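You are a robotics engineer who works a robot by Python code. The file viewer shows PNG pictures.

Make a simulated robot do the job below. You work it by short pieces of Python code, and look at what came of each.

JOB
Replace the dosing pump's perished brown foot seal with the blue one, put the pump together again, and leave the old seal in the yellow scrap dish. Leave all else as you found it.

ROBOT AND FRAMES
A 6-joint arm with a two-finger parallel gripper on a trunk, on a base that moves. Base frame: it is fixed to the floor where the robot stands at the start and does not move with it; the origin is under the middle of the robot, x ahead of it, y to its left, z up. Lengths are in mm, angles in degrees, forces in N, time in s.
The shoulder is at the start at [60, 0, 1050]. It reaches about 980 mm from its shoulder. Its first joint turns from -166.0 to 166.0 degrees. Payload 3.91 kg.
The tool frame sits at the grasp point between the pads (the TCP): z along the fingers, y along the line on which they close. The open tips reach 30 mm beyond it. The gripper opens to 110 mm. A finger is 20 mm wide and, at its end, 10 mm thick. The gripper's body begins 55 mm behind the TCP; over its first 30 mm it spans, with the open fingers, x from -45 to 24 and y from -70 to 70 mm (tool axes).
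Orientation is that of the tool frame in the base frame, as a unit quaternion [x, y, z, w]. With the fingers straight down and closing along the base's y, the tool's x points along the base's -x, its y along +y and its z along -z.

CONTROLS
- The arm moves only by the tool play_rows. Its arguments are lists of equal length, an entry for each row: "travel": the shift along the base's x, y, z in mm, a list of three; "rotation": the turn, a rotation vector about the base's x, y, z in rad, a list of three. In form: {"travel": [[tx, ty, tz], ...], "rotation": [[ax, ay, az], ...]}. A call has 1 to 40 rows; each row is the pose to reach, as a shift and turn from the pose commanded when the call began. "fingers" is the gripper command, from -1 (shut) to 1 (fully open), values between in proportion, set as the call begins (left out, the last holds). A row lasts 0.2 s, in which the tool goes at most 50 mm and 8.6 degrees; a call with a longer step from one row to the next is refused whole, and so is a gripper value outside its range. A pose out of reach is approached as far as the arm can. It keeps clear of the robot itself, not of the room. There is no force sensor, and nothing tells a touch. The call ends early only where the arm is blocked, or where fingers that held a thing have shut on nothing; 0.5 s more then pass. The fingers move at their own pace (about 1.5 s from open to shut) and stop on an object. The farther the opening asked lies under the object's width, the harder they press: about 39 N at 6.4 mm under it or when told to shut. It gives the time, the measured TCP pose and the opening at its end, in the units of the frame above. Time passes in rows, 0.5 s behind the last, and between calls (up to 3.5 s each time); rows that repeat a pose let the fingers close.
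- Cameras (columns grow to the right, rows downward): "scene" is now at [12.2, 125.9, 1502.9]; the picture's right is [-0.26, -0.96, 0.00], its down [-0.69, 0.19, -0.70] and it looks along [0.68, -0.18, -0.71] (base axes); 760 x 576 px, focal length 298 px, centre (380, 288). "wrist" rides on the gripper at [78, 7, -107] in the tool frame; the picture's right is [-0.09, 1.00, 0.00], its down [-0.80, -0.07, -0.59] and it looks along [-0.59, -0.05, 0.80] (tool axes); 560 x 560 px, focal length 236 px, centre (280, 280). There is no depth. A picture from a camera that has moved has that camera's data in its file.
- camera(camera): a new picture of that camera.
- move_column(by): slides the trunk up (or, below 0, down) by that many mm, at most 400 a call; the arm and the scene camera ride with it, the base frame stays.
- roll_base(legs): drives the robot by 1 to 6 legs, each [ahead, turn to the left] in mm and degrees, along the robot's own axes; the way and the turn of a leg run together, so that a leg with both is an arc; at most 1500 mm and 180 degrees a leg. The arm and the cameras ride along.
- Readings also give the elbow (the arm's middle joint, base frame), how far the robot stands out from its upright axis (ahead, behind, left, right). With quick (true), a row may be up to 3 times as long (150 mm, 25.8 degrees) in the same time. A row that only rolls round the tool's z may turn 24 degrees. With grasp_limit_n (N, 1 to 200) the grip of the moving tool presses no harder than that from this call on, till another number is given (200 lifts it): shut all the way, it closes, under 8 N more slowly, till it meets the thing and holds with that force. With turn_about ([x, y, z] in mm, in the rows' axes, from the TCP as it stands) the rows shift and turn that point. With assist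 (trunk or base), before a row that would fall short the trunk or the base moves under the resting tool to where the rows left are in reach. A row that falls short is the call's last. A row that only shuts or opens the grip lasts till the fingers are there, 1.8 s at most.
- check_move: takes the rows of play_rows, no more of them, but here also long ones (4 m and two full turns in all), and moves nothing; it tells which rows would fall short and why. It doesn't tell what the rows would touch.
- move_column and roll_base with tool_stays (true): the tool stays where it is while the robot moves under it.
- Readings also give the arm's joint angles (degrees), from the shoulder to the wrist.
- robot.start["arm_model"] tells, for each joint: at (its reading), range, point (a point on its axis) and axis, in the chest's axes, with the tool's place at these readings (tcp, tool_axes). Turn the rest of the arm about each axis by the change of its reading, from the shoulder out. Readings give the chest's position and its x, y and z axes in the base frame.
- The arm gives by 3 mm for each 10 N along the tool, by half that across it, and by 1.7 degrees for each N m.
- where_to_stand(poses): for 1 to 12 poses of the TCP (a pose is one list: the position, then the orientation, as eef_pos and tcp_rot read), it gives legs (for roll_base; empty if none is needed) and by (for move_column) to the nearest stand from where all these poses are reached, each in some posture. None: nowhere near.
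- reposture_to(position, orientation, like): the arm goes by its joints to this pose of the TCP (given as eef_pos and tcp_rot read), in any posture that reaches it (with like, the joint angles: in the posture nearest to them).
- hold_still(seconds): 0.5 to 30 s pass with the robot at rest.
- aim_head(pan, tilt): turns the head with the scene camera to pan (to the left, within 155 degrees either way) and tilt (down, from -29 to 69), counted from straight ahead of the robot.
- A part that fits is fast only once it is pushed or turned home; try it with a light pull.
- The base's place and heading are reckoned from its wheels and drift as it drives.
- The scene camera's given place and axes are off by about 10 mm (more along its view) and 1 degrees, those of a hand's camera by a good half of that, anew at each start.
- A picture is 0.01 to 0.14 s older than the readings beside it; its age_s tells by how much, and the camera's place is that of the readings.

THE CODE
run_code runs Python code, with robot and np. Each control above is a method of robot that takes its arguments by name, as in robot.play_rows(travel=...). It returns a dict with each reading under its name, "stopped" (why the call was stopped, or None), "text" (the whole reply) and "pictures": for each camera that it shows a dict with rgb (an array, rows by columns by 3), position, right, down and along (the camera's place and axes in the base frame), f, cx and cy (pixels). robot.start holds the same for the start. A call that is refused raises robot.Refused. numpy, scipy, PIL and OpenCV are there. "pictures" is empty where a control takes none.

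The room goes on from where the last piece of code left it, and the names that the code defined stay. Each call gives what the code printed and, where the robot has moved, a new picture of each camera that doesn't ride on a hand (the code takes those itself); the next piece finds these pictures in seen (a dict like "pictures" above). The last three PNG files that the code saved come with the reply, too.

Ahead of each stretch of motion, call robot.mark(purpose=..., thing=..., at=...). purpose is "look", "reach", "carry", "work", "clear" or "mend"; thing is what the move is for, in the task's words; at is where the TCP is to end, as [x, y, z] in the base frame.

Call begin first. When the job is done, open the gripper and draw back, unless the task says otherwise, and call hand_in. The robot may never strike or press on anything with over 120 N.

Request:
begin()

```text
The code runs in /workdir/runs/start0.
t: 0.0
eef_pos: [389.6, -289.7, 1093.2]
tcp_rot: [-0.001, 1.0, 0.0, 0.0]
width: 110.2
joint angles: [41.4, 8.3, 0.0, 109.9, 0.0, 61.7, -41.4]
elbow: [129.3, -63.1, 1443.4]
trunk travel left (down, up): [-475.0, 135.0]
robot x, y, heading: [-1.8, 0.0, 0.0]
stands out: [446.0, 260.0, 263.0, 360.0]
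chest position: [-1.0, 0.5, 1050.7]
chest axes: [[1.0, 0.0, -0.0001], [0.0, 1.0, 0.0], [0.0001, 0.0, 1.0]]
head pan, tilt: [-15.2, 45.2]
at 0 s; pictures: scene
```

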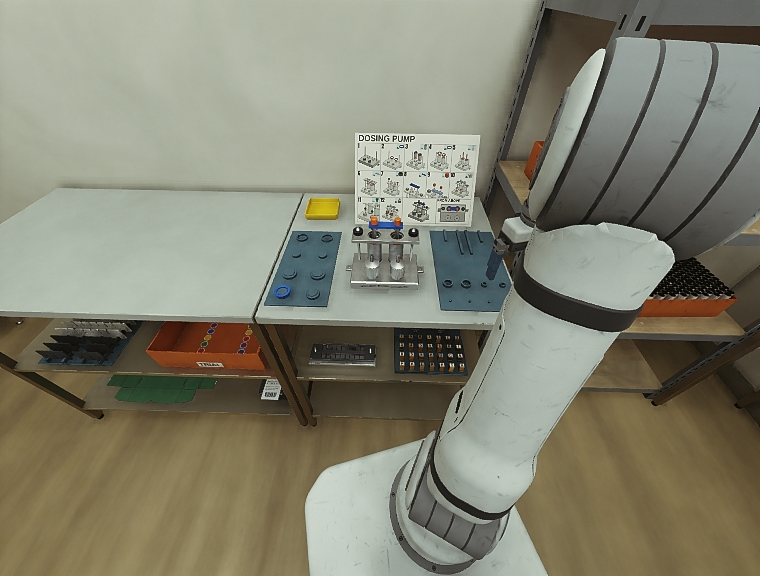

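```python
from PIL import Image
import cv2, json
s=robot.start
print({k:v for k,v in s.items() if k not in('pictures',)})
def sv(p,name,box=None,k=1):
    im=Image.fromarray(p['rgb'] if isinstance(p,dict) else p)
    if box: im=im.crop(box)
    if k!=1: im=im.resize((int(im.width*k),int(im.height*k)),Image.LANCZOS)
    im.save(name)
r=robot.camera(camera='scene'); P0=r['pictures']['scene']
print({k:v for k,v in P0.items() if k!='rgb'})
sv(P0,'a.png',(250,120,530,330),4)
r=robot.camera(camera='wrist'); W0=r['pictures']['wrist']
print({k:v for k,v in W0.items() if k!='rgb'})
sv(W0,'b.png',None,2)
```

```text
{'stopped': None, 'text': 't: 0.0\neef_pos: [389.6, -289.7, 1093.2]\ntcp_rot: [-0.001, 1.0, 0.0, 0.0]\nwidth: 110.2\njoint angles: [41.4, 8.3, 0.0, 109.9, 0.0, 61.7, -41.4]\nelbow: [129.3, -63.1, 1443.4]\ntrunk travel left (down, up): [-475.0, 135.0]\nrobot x, y, heading: [-1.8, 0.0, 0.0]\nstands out: [446.0, 260.0, 263.0, 360.0]\nchest position: [-1.0, 0.5, 1050.7]\nchest axes: [[1.0, 0.0, -0.0001], [0.0, 1.0, 0.0], [0.0001, 0.0, 1.0]]\nhead pan, tilt: [-15.2, 45.2]', 't': 0.0, 'eef_pos': [389.6, -289.7, 1093.2], 'tcp_rot': [-0.001, 1.0, 0.0, 0.0], 'width': 110.2, 'joint angles': [41.4, 8.3, 0.0, 109.9, 0.0, 61.7, -41.4], 'elbow': [129.3, -63.1, 1443.4], 'trunk travel left (down, up)': [-475.0, 135.0], 'robot x, y, heading': [-1.8, 0.0, 0.0], 'stands out': [446.0, 260.0, 263.0, 360.0], 'chest position': [-1.0, 0.5, 1050.7], 'chest axes': [[1.0, 0.0, -0.0001], [0.0, 1.0, 0.0], [0.0001, 0.0, 1.0]], 'head pan, tilt': [-15.2, 45.2], 'arm_model': {'at': [41.42, 8.33, 0.0, 109.94, 0.0, 61.73, -41.41], 'range': [[-164.0, 164.0], [-84.0, 118.0], [0.0, 0.0], [2.0, 147.0], [-164.0, 164.0], [-115.0, 115.0], [-172.0, 172.0]], 'point': [[59.9, 0.0, -159.8], [59.9, 0.0, 0.2], [73.0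, -11.5, 118.9], [131.4, -63.1, 390.5], [223.0, -143.9, 367.7], [389.2, -290.5, 248.5], [389.2, -290.5, 178.5]], 'axis': [[0.0001, 0.0, -1.0], [0.6615, 0.7499, 0.0], [0.0, 0.0, 0.0], [0.6615, 0.7499, 0.0], [0.6605, -0.5826, -0.4736], [0.6615, 0.7499, 0.0], [0.0, 0.0, -1.0]], 'slides': [False, False, False, False, False, False, False], 'tcp': [389.2, -290.5, 43.5], 'tool_axes': [[-1.0, 0.0, 0.0], [0.0, 1.0, 0.0], [0.0, 0.0, -1.0]]}}
{'position': array([  12.2,  125.9, 1502.9]), 'right': array([-0.2623, -0.965 ,  0.    ]), 'down': array([-0.6851,  0.1862, -0.7042]), 'along': array([ 0.6796, -0.1847, -0.71  ]), 'f': 298.1, 'cx': 380.0, 'cy': 288.0, 'age_s': 0.041}
{'position': array([ 311.9, -285.4, 1198.3]), 'right': array([ 8.720e-02,  9.962e-01, -3.000e-04]), 'down': array([ 0.8015, -0.07  ,  0.594 ]), 'along': array([ 0.5917, -0.052 , -0.8045]), 'f': 235.7, 'cx': 280.0, 'cy': 280.0, 'age_s': 0.045}
at 0 s; pictures: a.png, b.png
```

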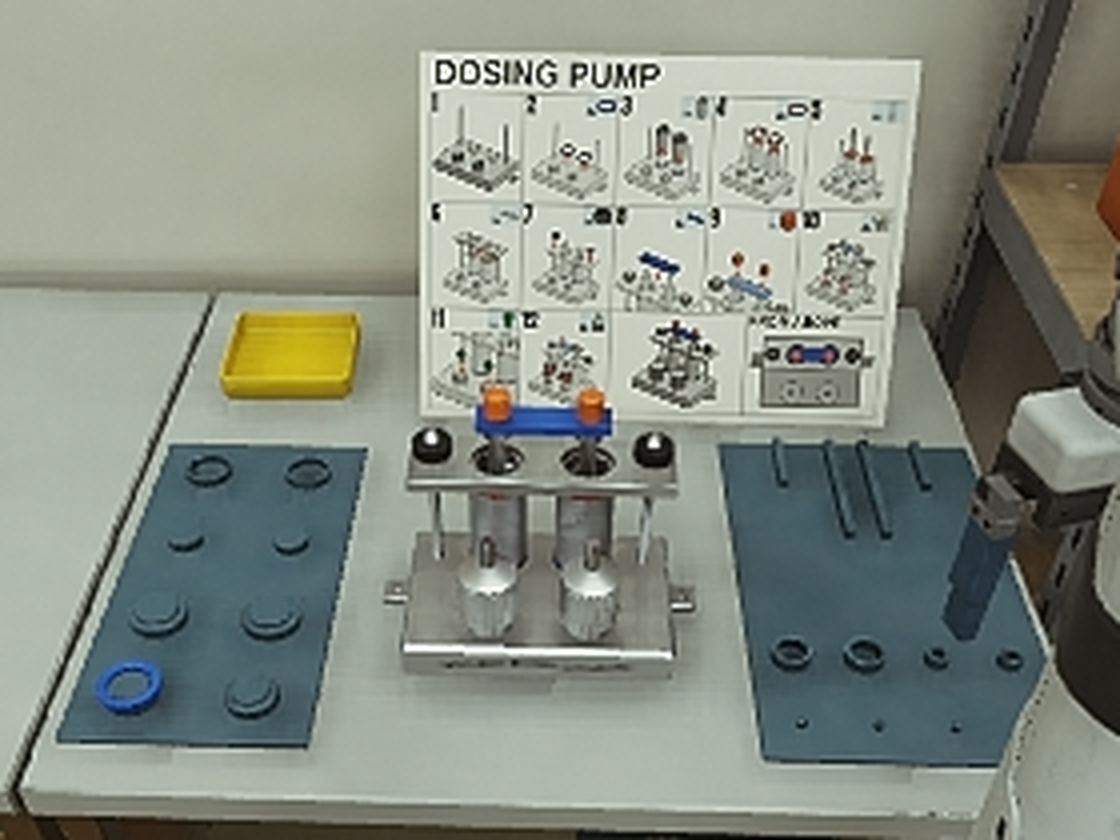

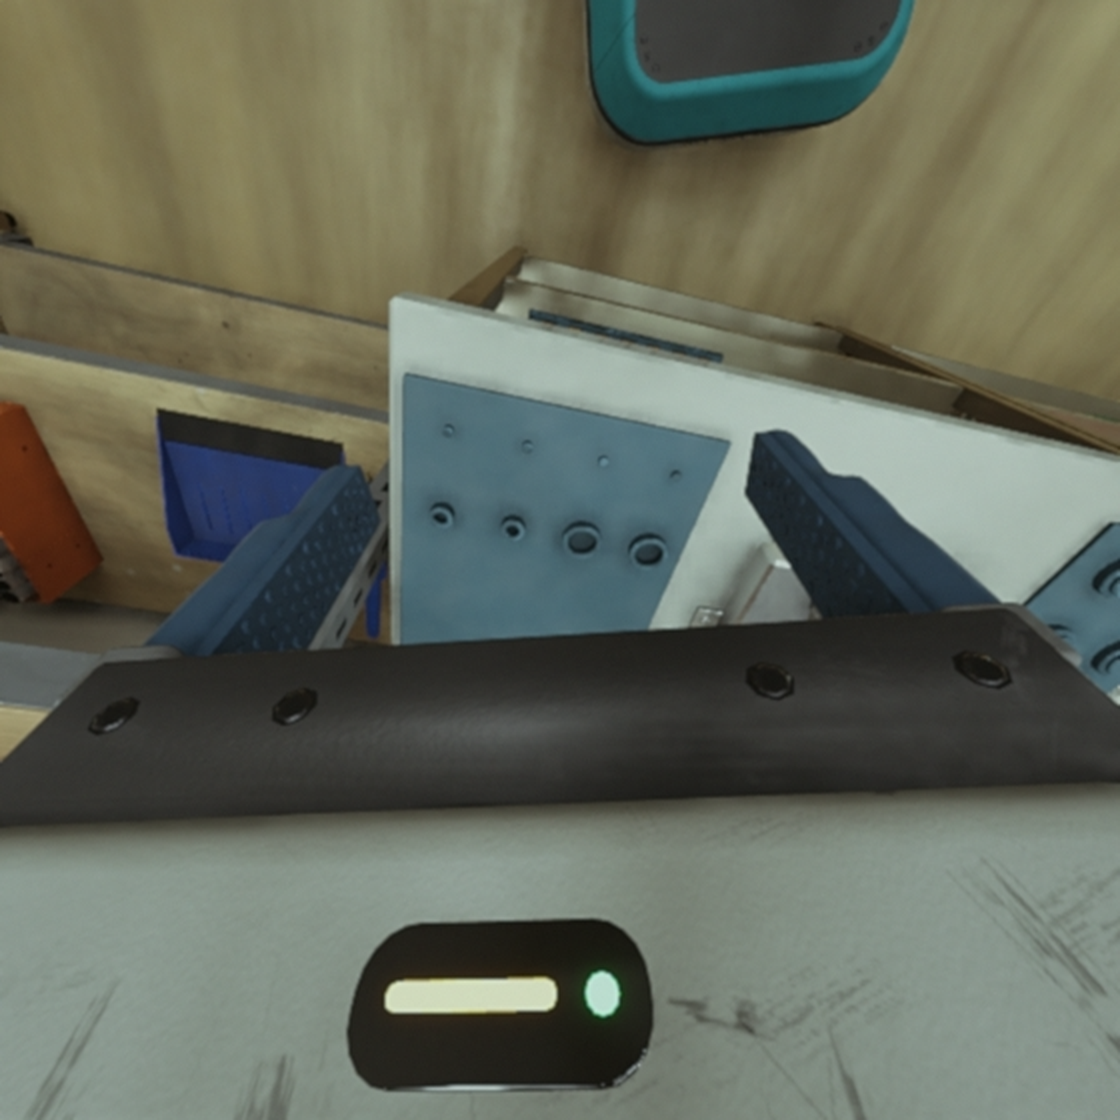

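```python
def ray(p,u,v):
    d=p['along']+p['right']*(u-p['cx'])/p['f']+p['down']*(v-p['cy'])/p['f']
    return np.array(p['position'],float), d/np.linalg.norm(d)
def onz(p,u,v,z):
    o,d=ray(p,u,v); return o+d*(z-o[2])/d[2]
def proj(p,X):
    d=np.asarray(X,float)-p['position']
    z=d@p['along']
    return np.stack([p['cx']+p['f']*(d@p['right'])/z, p['cy']+p['f']*(d@p['down'])/z],-1)
def tri(obs):
    A=np.zeros((3,3));b=np.zeros(3)
    for p,u,v in obs:
        o,d=ray(p,u,v);M=np.eye(3)-np.outer(d,d);A+=M;b+=M@o
    X=np.linalg.solve(A,b)
    return X,[np.round(proj(p,X)-[u,v],1) for p,u,v in obs]
np.set_printoptions(precision=1,suppress=True)
sc=lambda x,y:(250+x/4,120+y/4)
for a,b in [((791,655),(648,551)),((864,656),(582,539)),((936,657),(513,527)),((1009,659),(442,515)),((802,723),(675,474)),((879,726),(603,462)),((765,761),(730,440))]:
    print(tri([(P0,*sc(*a)),(W0,b[0]/2,b[1]/2)]))
ims=[robot.camera(camera='scene')['pictures']['scene']['rgb'].astype(float) for i in range(8)]
print(np.std(ims,0).mean())
m=np.mean(ims,0).astype(np.uint8)
sv(m,'a.png',(345,125,490,235),8)
sv(m,'b.png',(335,205,435,300),10)
```

```text
(array([ 552.2, -230.5,  886.3]), [array([1.5, 3.5]), array([1.7, 6.6])])
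(array([ 537.3, -283.3,  885. ]), [array([2. , 3.7]), array([2.3, 7.1])])
(array([ 522.9, -336.5,  883.6]), [array([2.7, 3.8]), array([3.4, 7.7])])
(array([ 505.1, -387.6,  886.5]), [array([3.6, 3.5]), array([5. , 7.7])])
(array([ 484.5, -210.8,  888.4]), [array([2.6, 4.1]), array([3.2, 8.5])])
(array([ 469.9, -262.6,  887.7]), [array([2.9, 3.7]), array([3.7, 8. ])])
(array([ 461.5, -173.4,  886.7]), [array([2.6, 4. ]), array([3.2, 8.4])])
0.6999014111874333
at 0 s; pictures: a.png, b.png
```

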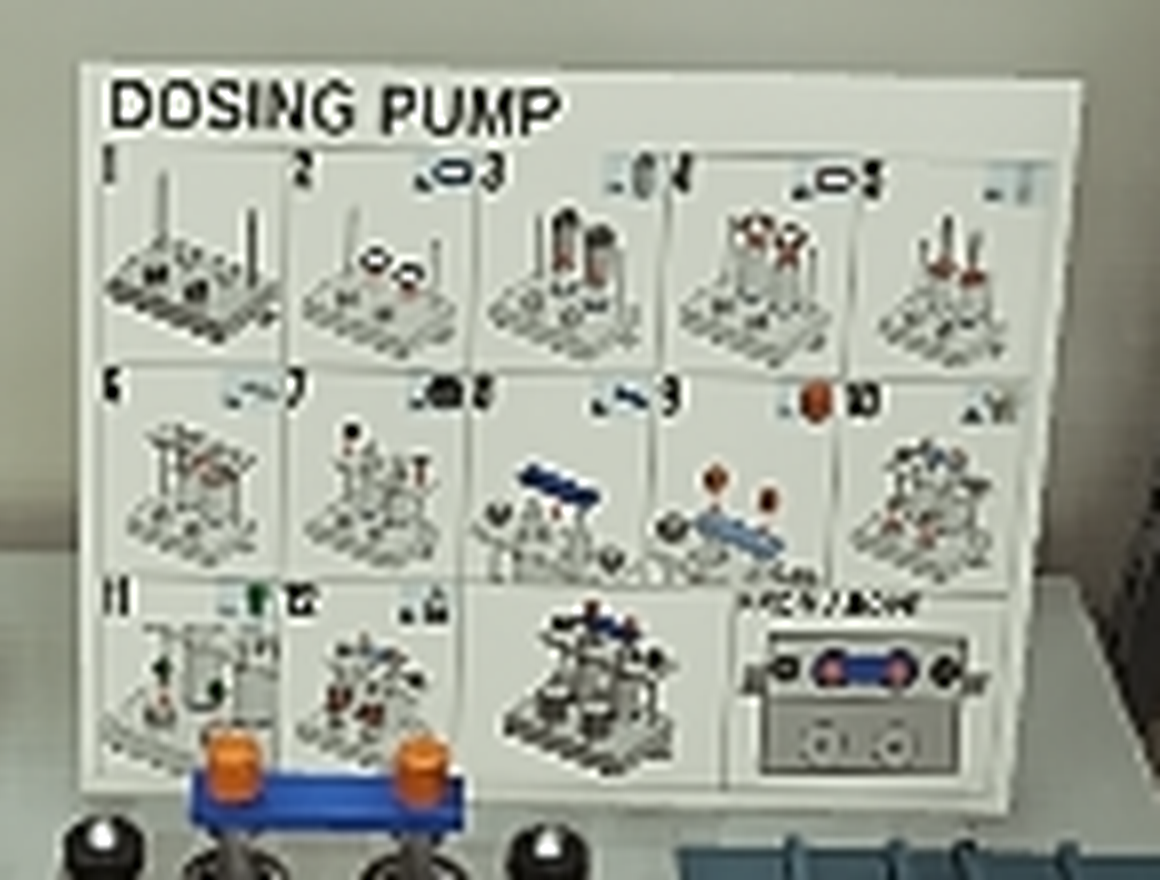

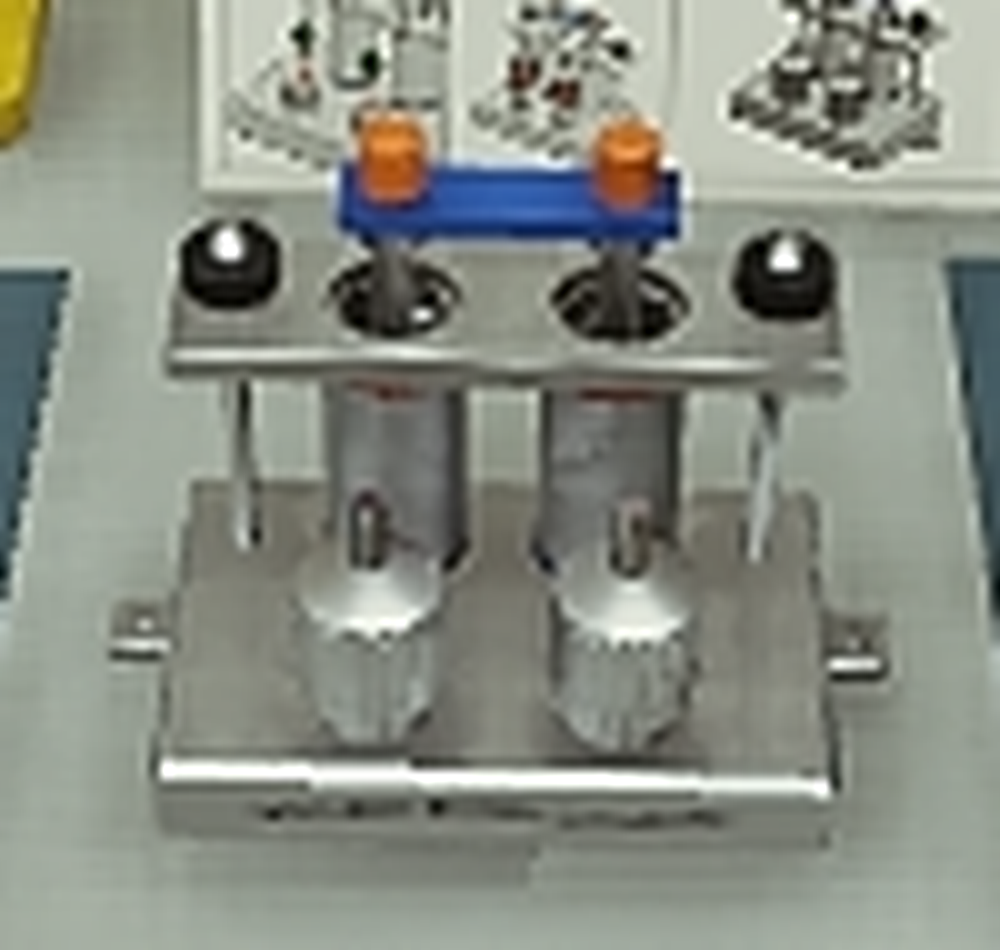

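```python
Z=880
pts={'matL':[(168,445),(368,448),(308,746),(58,742)],'matR':[(720,445),(968,449),(765,761)],'blue':[(130,688)],'dish':[(222,398),(350,398)],'sheet':[(420,420),(886,428)],'base':[(404,672),(672,676)],'table':[(22,785),(990,815),(215,295),(915,310)]}
for k,v in pts.items():
    print(k,[onz(P0,*sc(*a),Z) for a in v])
sv(m,'a.png',(255,190,355,315),9)
sv(m,'b.png',(420,215,530,320),9)
sv(m,'c.png',(360,235,415,285),20)
```

```text
matL [array([972. , 195.9, 880. ]), array([919.8,  21.7, 880. ]), array([577.3, 124.6, 880. ]), array([626.5, 291.8, 880. ])]
matR [array([ 840.7, -287.3,  880. ]), array([ 776.1, -501.1,  880. ]), array([ 481.5, -175.6,  880. ])]
blue [array([666.9, 241.4, 880. ])]
dish [array([1037.8,  141.4,  880. ]), array([1005.8,   23.7,  880. ])]
sheet [array([951.7, -33. , 880. ]), array([ 825.9, -445.4,  880. ])]
base [array([630.8,  46.2, 880. ]), array([ 575.2, -142.6,  880. ])]
table [array([593. , 315.1, 880. ]), array([ 399.6, -299.6,  880. ]), array([1243.4,  130.1,  880. ]), array([1017.3, -578.2,  880. ])]
at 0 s; pictures: a.png, b.png, c.png
```

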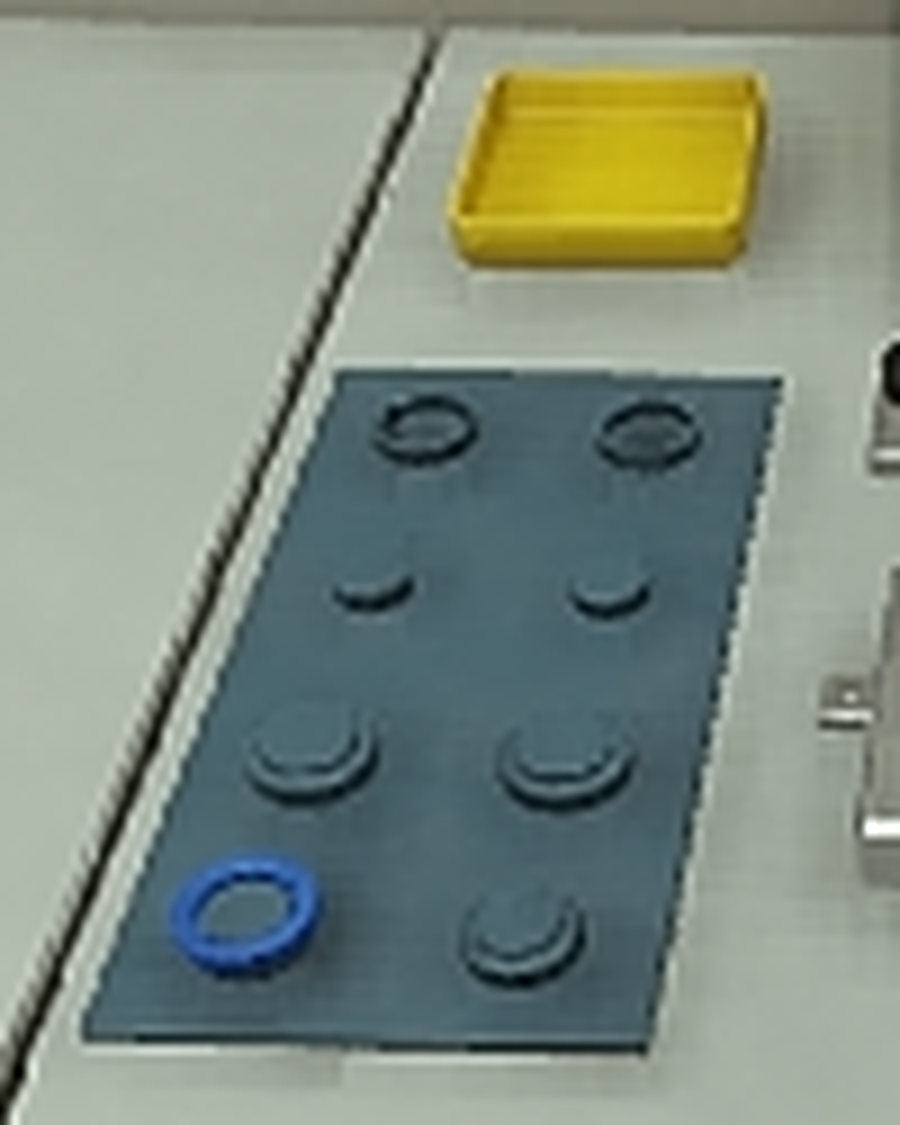

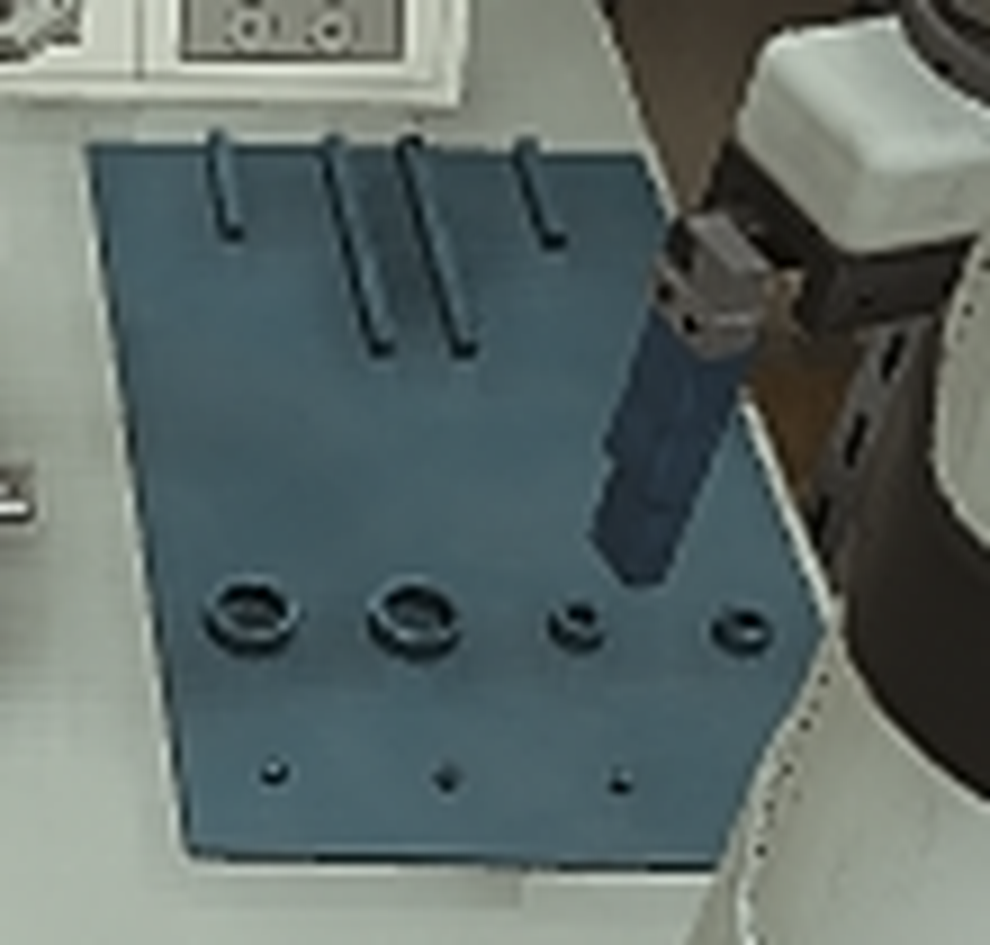

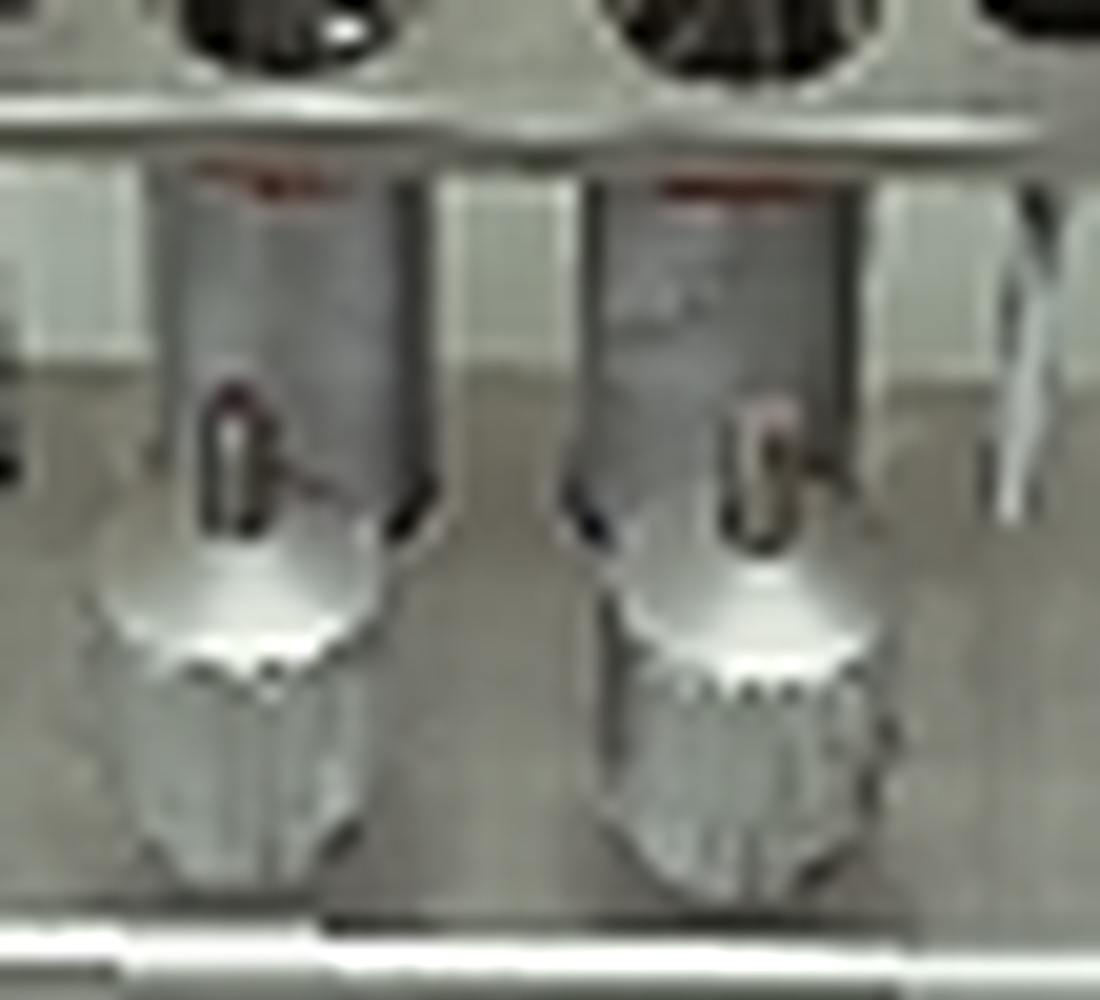

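```python
from scipy.spatial.transform import Rotation as Rot
TH=np.radians(-16.7)
def tab(X,th=None):
    th=TH if th is None else th
    c,s_=np.cos(th),np.sin(th);X=np.asarray(X,float)
    return np.array([c*X[0]+s_*X[1],-s_*X[0]+c*X[1],X[2]])
def untab(U,th=None):
    th=TH if th is None else th
    c,s_=np.cos(th),np.sin(th);U=np.asarray(U,float)
    return np.array([c*U[0]-s_*U[1],s_*U[0]+c*U[1],U[2]])
for z in (860,880,900):
    print(z,'edge',[tab(onz(W0,a/2,b/2,z)) for a,b in [(396,297),(750,373),(1110,457)]], 'right edge',[tab(onz(W0,a/2,b/2,z)) for a,b in [(390,320),(390,630)]])
for z in (200,300,400): print('base',z,[onz(W0,a/2,b/2,z) for a,b in [(650,143),(820,125),(590,30)]])
for z in (700,800,850): print('plate',z,[onz(P0,a,b,z) for a,b in [(330,465),(420,440),(305,500)]])
print('leg foot',tab(onz(W0,523/2,250/2,0)),tab(onz(W0,820/2,323/2,0)),tab(onz(P0,314,425,0)))
print('post',[tab(onz(W0,a/2,b/2,z)) for a,b,z in [(382,490,700),(382,490,880),(325,640,880),(325,640,1000)]])
for name,(u,v) in {'capL':(374,218),'capR':(397.5,218.5),'nutL':(358,230),'rodfootL':(359.5,260),'rodfootR':(410.8,260.7),'dish':(322.5,208)}.items():
    print(name,[tab(onz(P0,u,v,z)) for z in (890,910,1030,1060,1090)])
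sv(P0,'a.png',(480,0,760,420),2.5)
```

```text
860 edge [array([ 444.1, -276.5,  860. ]), array([441.7, -37.3, 860. ]), array([443.4, 260.4, 860. ])] right edge [array([ 458.3, -280.3,  860. ]), array([ 745.3, -282.3,  860. ])]
880 edge [array([ 440.4, -271. ,  880. ]), array([438.1, -46. , 880. ]), array([439.7, 234.2, 880. ])] right edge [array([ 453.7, -274.6,  880. ]), array([ 723.8, -276.5,  880. ])]
900 edge [array([ 436.6, -265.6,  900. ]), array([434.5, -54.7, 900. ]), array([436. , 207.9, 900. ])] right edge [array([ 449.1, -268.9,  900. ]), array([ 702.2, -270.6,  900. ])]
base 200 [array([ 236.3, -135.2,  200. ]), array([238.2, 129.4, 200. ]), array([ 105.9, -224.3,  200. ])]
base 300 [array([ 243.9, -150.2,  300. ]), array([245.6,  87.8, 300. ]), array([ 126.5, -230.4,  300. ])]
base 400 [array([ 251.5, -165.3,  400. ]), array([253. ,  46.3, 400. ]), array([ 147.1, -236.5,  400. ])]
plate 700 [array([237.7, 188.3, 700. ]), array([233.8, -38.8, 700. ]), array([183.5, 252.2, 700. ])]
plate 800 [array([209.6, 180.6, 800. ]), array([206.2, -18.3, 800. ]), array([162.2, 236.5, 800. ])]
plate 850 [array([195.6, 176.7, 850. ]), array([192.4,  -8. , 850. ]), array([151.5, 228.6, 850. ])]
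leg foot [ 460.5 -247.9    0. ] [460.9 444.3   0. ] [516.5 460.3   0. ]
post [array([ 682.9, -336.6,  700. ]), array([ 573.8, -281.4,  880. ]), array([ 750.1, -337.7,  880. ]), array([ 610.9, -279.6, 1000. ])]
capL [array([954.7, 172.3, 890. ]), array([922.8, 170.7, 910. ]), array([ 731. ,  161.3, 1030. ]), array([ 683.1,  158.9, 1060. ]), array([ 635.2,  156.6, 1090. ])]
capR [array([953.6,  83.7, 890. ]), array([921.6,  85. , 910. ]), array([ 730.1,   92.9, 1030. ]), array([ 682.3,   94.9, 1060. ]), array([ 634.4,   96.9, 1090. ])]
nutL [array([874.2, 226.5, 890. ]), array([844.9, 223.2, 910. ]), array([ 668.9,  203.1, 1030. ]), array([ 624.9,  198.1, 1060. ]), array([ 580.9,  193.1, 1090. ])]
rodfootL [array([707.4, 208.7, 890. ]), array([683.5, 205.9, 910. ]), array([ 540.2,  189.4, 1030. ]), array([ 504.4,  185.2, 1060. ]), array([ 468.6,  181.1, 1090. ])]
rodfootR [array([708.2,  45.1, 890. ]), array([684.3,  47.7, 910. ]), array([ 540.9,   63.1, 1030. ]), array([ 505.,   67., 1060.]), array([ 469.1,   70.9, 1090. ])]
dish [array([1021.8,  378.4,  890. ]), array([987.7, 370.1, 910. ]), array([ 782.8,  320.3, 1030. ]), array([ 731.6,  307.9, 1060. ]), array([ 680.4,  295.4, 1090. ])]
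at 0 s; pictures: a.png
```

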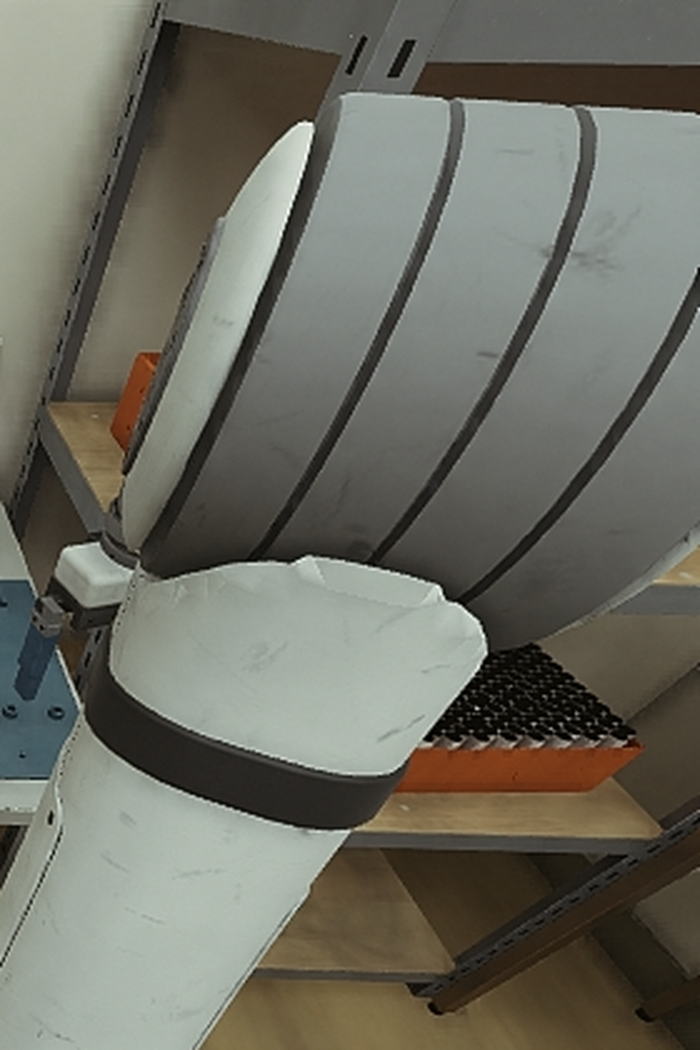

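```python
from scipy.spatial.transform import Slerp
from scipy.interpolate import PchipInterpolator
import pickle
R0=Rot.from_quat([0,1,0,0])
def ori(yaw,tilt=0,taz=None):
    """yaw (deg, about base z from the standard down pose); tilt of the fingers toward azimuth taz"""
    taz=yaw if taz is None else taz
    ax=np.array([np.sin(np.radians(taz)),-np.cos(np.radians(taz)),0])
    return Rot.from_rotvec(ax*np.radians(tilt))*Rot.from_euler('z',yaw,degrees=True)*R0
CMD={'p':np.array(s['eef_pos'],float),'R':R0}
LAST={'r':s}
PICS={}
def show(r):
    LAST['r']=r
    Rm=Rot.from_quat(r['tcp_rot'])
    print('t',r['t'],'pos',r['eef_pos'],'err',np.array(r['eef_pos'])-CMD['p'],'rerr',np.round(np.degrees((Rm*CMD['R'].inv()).as_rotvec()),2).tolist(),'w',r['width'],'J',r['joint angles'],'stopped',r['stopped'])
def fing(w): return float(np.clip(w/55.0-1,-1,1))
def rows_for(wps,v=200,om=35,blend=25,acc=400):
    """flowing path through waypoints [(p,R)], rounded corners, eased ends"""
    ps=[CMD['p']]+[np.array(w[0],float) for w in wps]; Rs=[CMD['R']]
    for w in wps: Rs.append(w[1] if len(w)>1 and w[1] is not None else Rs[-1])
    vs=[w[2] if len(w)>2 else v for w in wps]
    T=[0]
    for i in range(len(wps)):
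        dR=(Rs[i].inv()*Rs[i+1]).as_rotvec()
        T.append(T[-1]+max(np.linalg.norm(ps[i+1]-ps[i])/vs[i],np.degrees(np.linalg.norm(dR))/om,1e-3))
    T=np.array(T);ps=np.array(ps);sl=Slerp(T,Rot.concatenate(Rs))
    win=blend/100.0
    n=max(1,int(np.ceil((T[-1]+win)/0.2)))
    out=[]
    for k in range(1,n+1):
        t=k/n*(T[-1]+win); tt=np.clip(np.linspace(t-win,t,21),0,T[-1])
        p=np.array([np.interp(tt,T,ps[:,j]).mean() for j in range(3)])
        out.append((p,sl(tt).mean()))
    out[-1]=(ps[-1],Rs[-1])
    return out
def play(rows,check=False,**kw):
    tr=[(p-CMD['p']).tolist() for p,R in rows]; ro=[(R*CMD['R'].inv()).as_rotvec().tolist() for p,R in rows]
    if check:
        r=robot.check_move(travel=tr,rotation=ro);print(len(rows),'rows',r['text']);return r
    r=robot.play_rows(travel=tr,rotation=ro,**kw)
    if r['stopped']: print('!!!!',r['text'])
    CMD['p'],CMD['R']=np.array(rows[-1][0],float),rows[-1][1]
    show(r);return r
def go(wps,v=200,om=35,blend=25,w=None,check=False,**kw):
    if w is not None: kw['fingers']=fing(w)
    return play(rows_for(wps,v,om,blend),check=check,**kw)
def snap(name,cam='wrist'):
    r=robot.camera(camera=cam);p=dict(r['pictures'][cam])
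    ims=[p['rgb'].astype(float)]+[robot.camera(camera=cam)['pictures'][cam]['rgb'].astype(float) for i in range(3)]
    p['rgb']=np.mean(ims,0).round().astype(np.uint8)
    rr=r if 'eef_pos' in r else LAST['r']
    p['eef']=np.array(rr['eef_pos']);p['q']=np.array(rr['tcp_rot']);p['width']=rr['width'];p['cmd']=(CMD['p'].copy(),CMD['R'].as_quat());p['J']=rr['joint angles']
    PICS[name]=p;pickle.dump(p,open(f'pic_{name}.pkl','wb'))
    return p
robot.mark(purpose='look',thing='dosing pump and its instruction sheet',at=[520,-40,1140])
r=go([([520,-40,1140],ori(0,25))],blend=50)
print(r['pictures'].keys())
p=snap('w1');sv(p,'a.png',(0,0,560,340),2.5)
Rm=Rot.from_quat(p['q']);print(Rm.inv().apply(p['position']-p['eef']),[Rm.inv().apply(p[k]).round(4).tolist() for k in('right','down','along')])
```

```text
t 2.5 pos [517.8, -40.2, 1141.7] err [-2.2 -0.2  1.7] rerr [-0.17, -0.18, -0.27] w 110.2 J [6.2, -2.1, 0.0, 117.6, 3.9, 39.5, -8.5] stopped None
dict_keys([])
[  78.1    5.4 -105.5] [[-0.0879, 0.9961, -0.0031], [-0.8014, -0.0726, -0.5938], [-0.5916, -0.0498, 0.8046]]
at 2 s; pictures: scene, a.png
```

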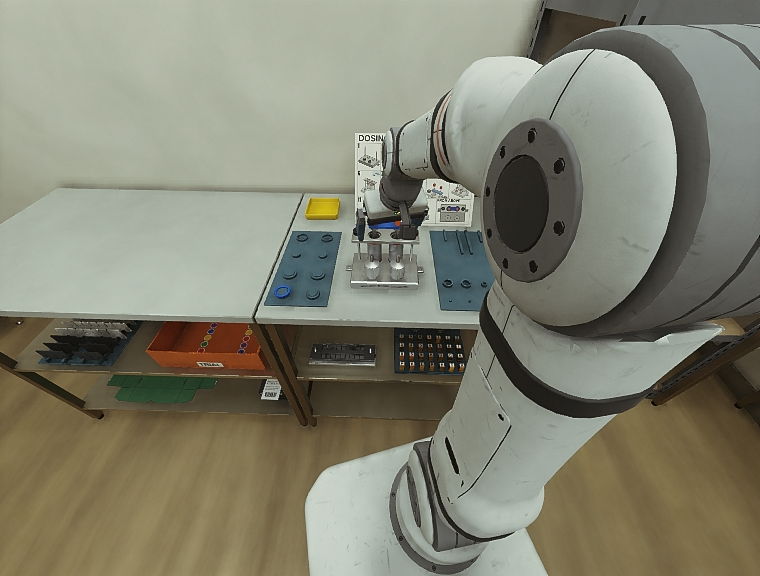

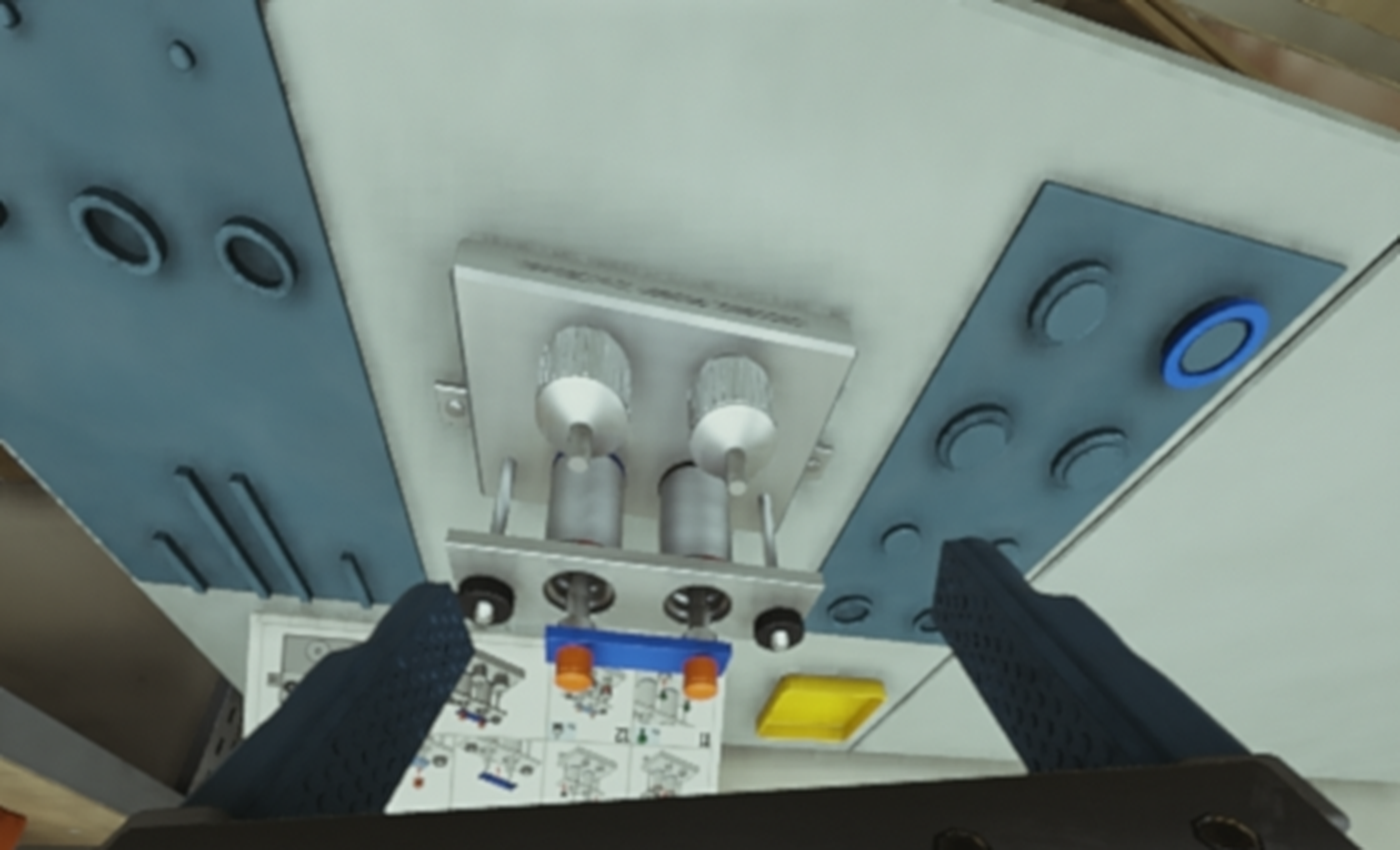

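```python
w1=PICS['w1']; S1=snap('s1','scene')
W0['eef']=np.array(s['eef_pos']);W0['q']=np.array(s['tcp_rot']);W0['J']=s['joint angles'];PICS['w0']=W0;PICS['s0']=P0
for a,b in [((254,258),(648,551)),((115,232),(582,539)),((180,56),(675,474))]:
    X,e=tri([(w1,a[0]/2.5,a[1]/2.5),(W0,b[0]/2,b[1]/2)]);print(X,tab(X),e)
for a,b in [((701,688),(374.2,218.3)),((573,679),(397.7,219)),((1216,345),(282.5,291.5)),((254,258),sc(791,655))]:
    X,e=tri([(w1,a[0]/2.5,a[1]/2.5),(P0,*b)]);print(X,tab(X),e)
for z in (880,890,900,910): print(z,[tab(onz(w1,a/2.5,b/2.5,z)) for a,b in [(509,464),(765,497)]])
for z in (1020,1040,1060,1080): print(z,[tab(onz(w1,a/2.5,b/2.5,z)) for a,b in [(701,688),(573,679)]])
im=Image.fromarray(w1['rgb']).crop((165,85,355,295)).rotate(180).resize((190*6,210*6),Image.LANCZOS);im.save('a.png')
sv(S1,'b.png',(330,110,480,300),6)
```

```text
[ 526.6 -234.8  897.7] [571.9 -73.6 897.7] [array([0.3, 3.3]), array([ 0.5, -1.9])]
[ 511.1 -285.4  898.1] [ 571.5 -126.5  898.1] [array([0.6, 3.1]), array([ 0.5, -1.8])]
[ 465.6 -216.6  892.7] [508.2 -73.6 892.7] [array([0.7, 3.7]), array([ 0.6, -1.7])]
[ 764.7  -58.7 1007.3] [ 749.3  163.6 1007.3] [array([-1.4,  4.9]), array([-0.6,  3. ])]
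[1170.5 -276.7  733.3] [1200.6   71.3  733.3] [array([ 0.3, -0.2]), array([ 0.2, -0.1])]
[609.8 228.3 920.3] [518.5 393.9 920.3] [array([2.3, 9.5]), array([2.4, 3.9])]
[ 496.3 -187.5  965.6] [529.2 -37.  965.6] [array([ 1.1, -0.7]), array([ 0.3, -0.3])]
880 [array([678.1,  27.3, 880. ]), array([675.5, 201.7, 880. ])]
890 [array([669.4,  29. , 890. ]), array([666.8, 198. , 890. ])]
900 [array([660.6,  30.7, 900. ]), array([658.2, 194.3, 900. ])]
910 [array([651.9,  32.4, 910. ]), array([649.5, 190.7, 910. ])]
1020 [array([ 710.2,  157.2, 1020. ]), array([ 710.5,   78. , 1020. ])]
1040 [array([ 675.9,  149.1, 1040. ]), array([ 676.2,   78.5, 1040. ])]
1060 [array([ 641.7,  141. , 1060. ]), array([ 641.9,   79. , 1060. ])]
1080 [array([ 607.4,  133. , 1080. ]), array([ 607.6,   79.6, 1080. ])]
at 2 s; pictures: a.png, b.png
```

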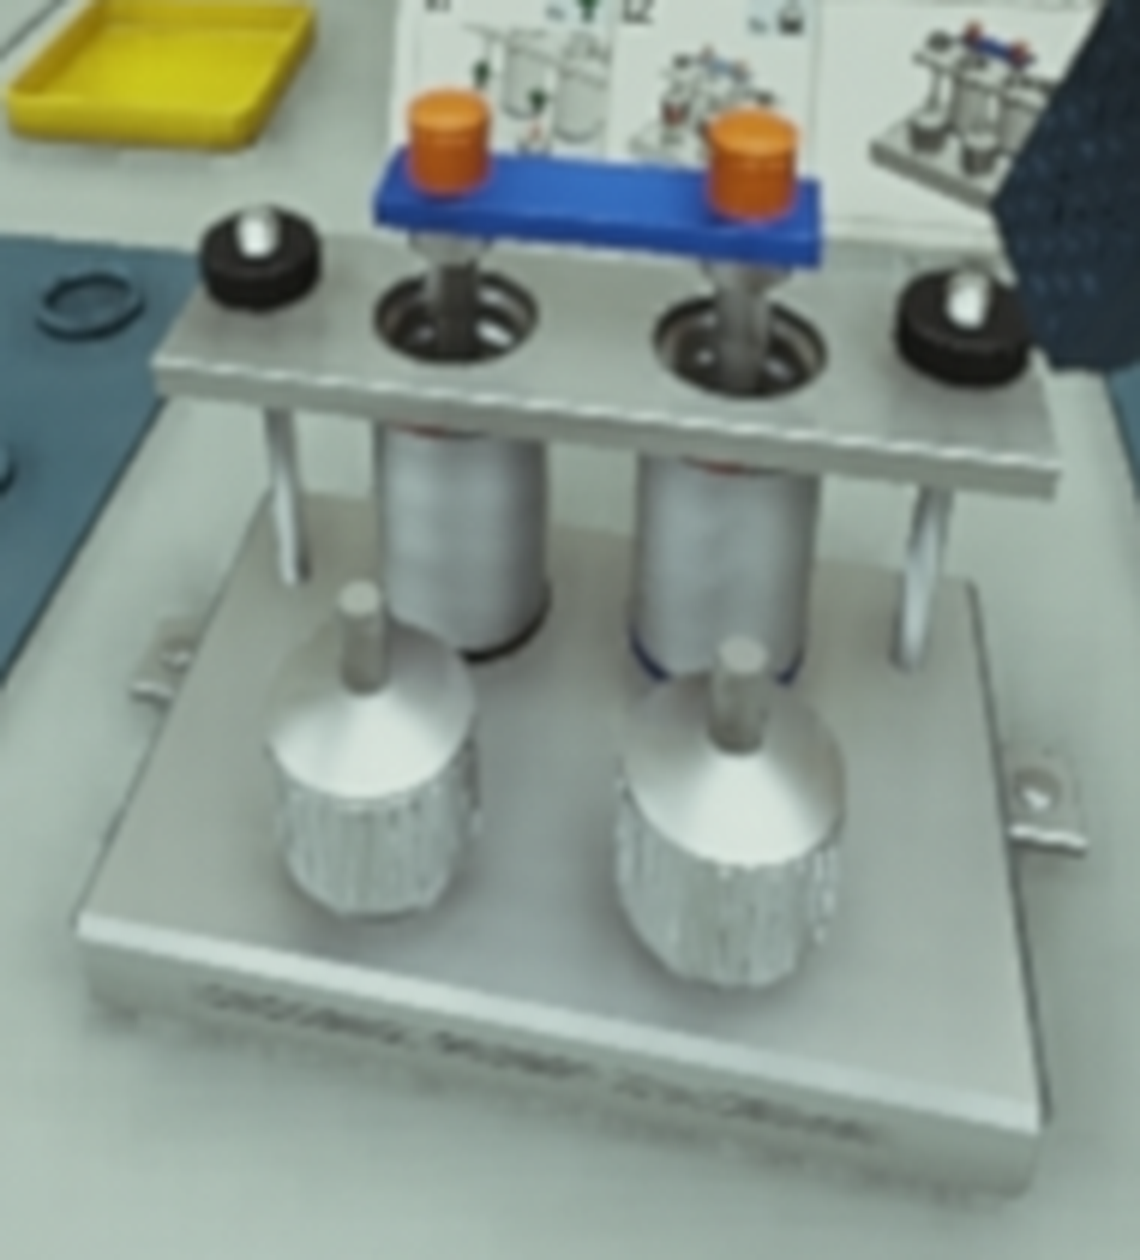

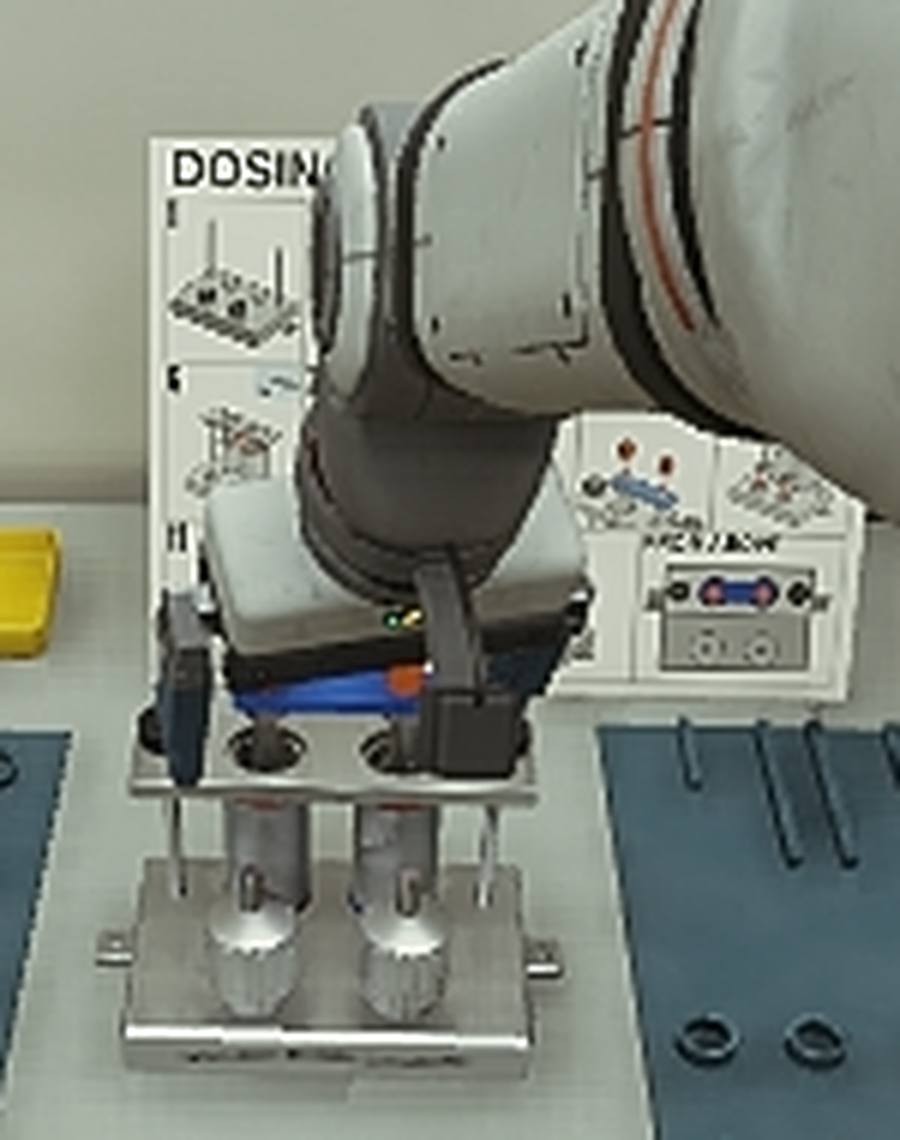

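```python
robot.mark(purpose='reach',thing='dosing pump (stand at the table)',at=[633,-209,1141])
r=robot.roll_base(legs=[[150,-16.7]]);print(r['text']);LAST['r']=r
hd=r['robot x, y, heading']
CMD['R']=Rot.from_euler('z',hd[2],degrees=True)*CMD['R']
CMD['p']=Rot.from_euler('z',hd[2],degrees=True).apply(CMD['p']-[-1.8,0,0])+[hd[0],hd[1],0]
show(r)
p=snap('w2');sv(p,'a.png',(0,0,560,340),2.5);S2=snap('s2','scene')
```

```text
t: 4.3
eef_pos: [640.5, -202.5, 1139.7]
tcp_rot: [0.145, 0.965, -0.033, 0.215]
width: 110.2
joint angles: [6.3, -2.0, 0.0, 117.5, 4.1, 39.7, -8.8]
elbow: [238.1, -37.5, 1452.5]
trunk travel left (down, up): [-475.0, 135.0]
robot x, y, heading: [155.0, -12.3, -17.1]
stands out: [541.0, 260.0, 263.0, 263.0]
chest position: [155.5, -11.5, 1050.1]
chest axes: [[0.9564, -0.2919, -0.0005], [0.2919, 0.9564, 0.0001], [0.0005, -0.0003, 1.0]]
head pan, tilt: [-15.2, 45.2]
t 4.3 pos [640.5, -202.5, 1139.7] err [-1.5  1.5 -0.3] rerr [-0.11, -0.1, -0.01] w 110.2 J [6.3, -2.0, 0.0, 117.5, 4.1, 39.7, -8.8] stopped None
at 4 s; pictures: scene, a.png
```

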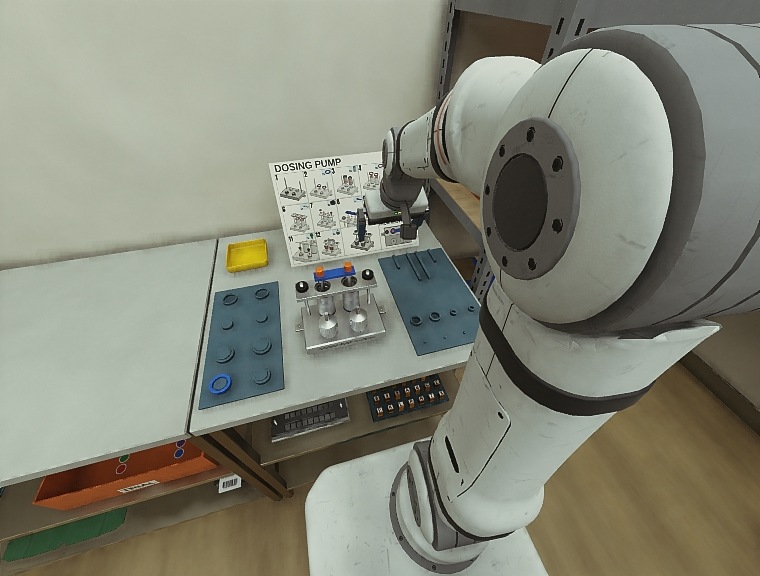

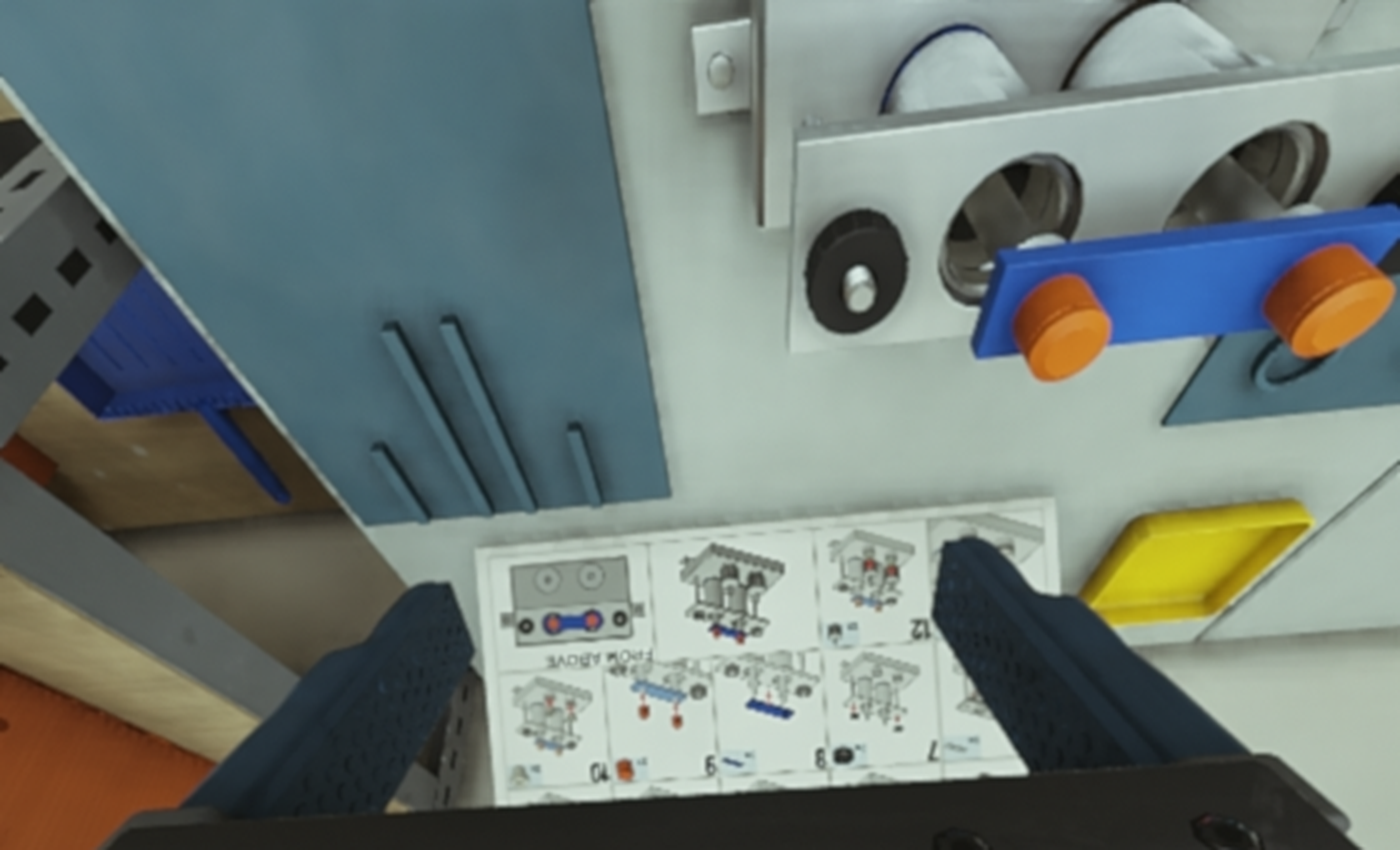

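```python
def svr(p,name,box,k):
    im=Image.fromarray(p['rgb']).crop(box).rotate(180);im.resize((im.width*k,im.height*k),Image.LANCZOS).save(name)
svr(PICS['w2'],'a.png',(185,195,430,325),6)
sv(S2,'b.png',(260,145,430,275),8)
sv(PICS['w2'],'c.png',(300,0,560,170),6)
```

```text
at 4 s; pictures: a.png, b.png, c.png
```

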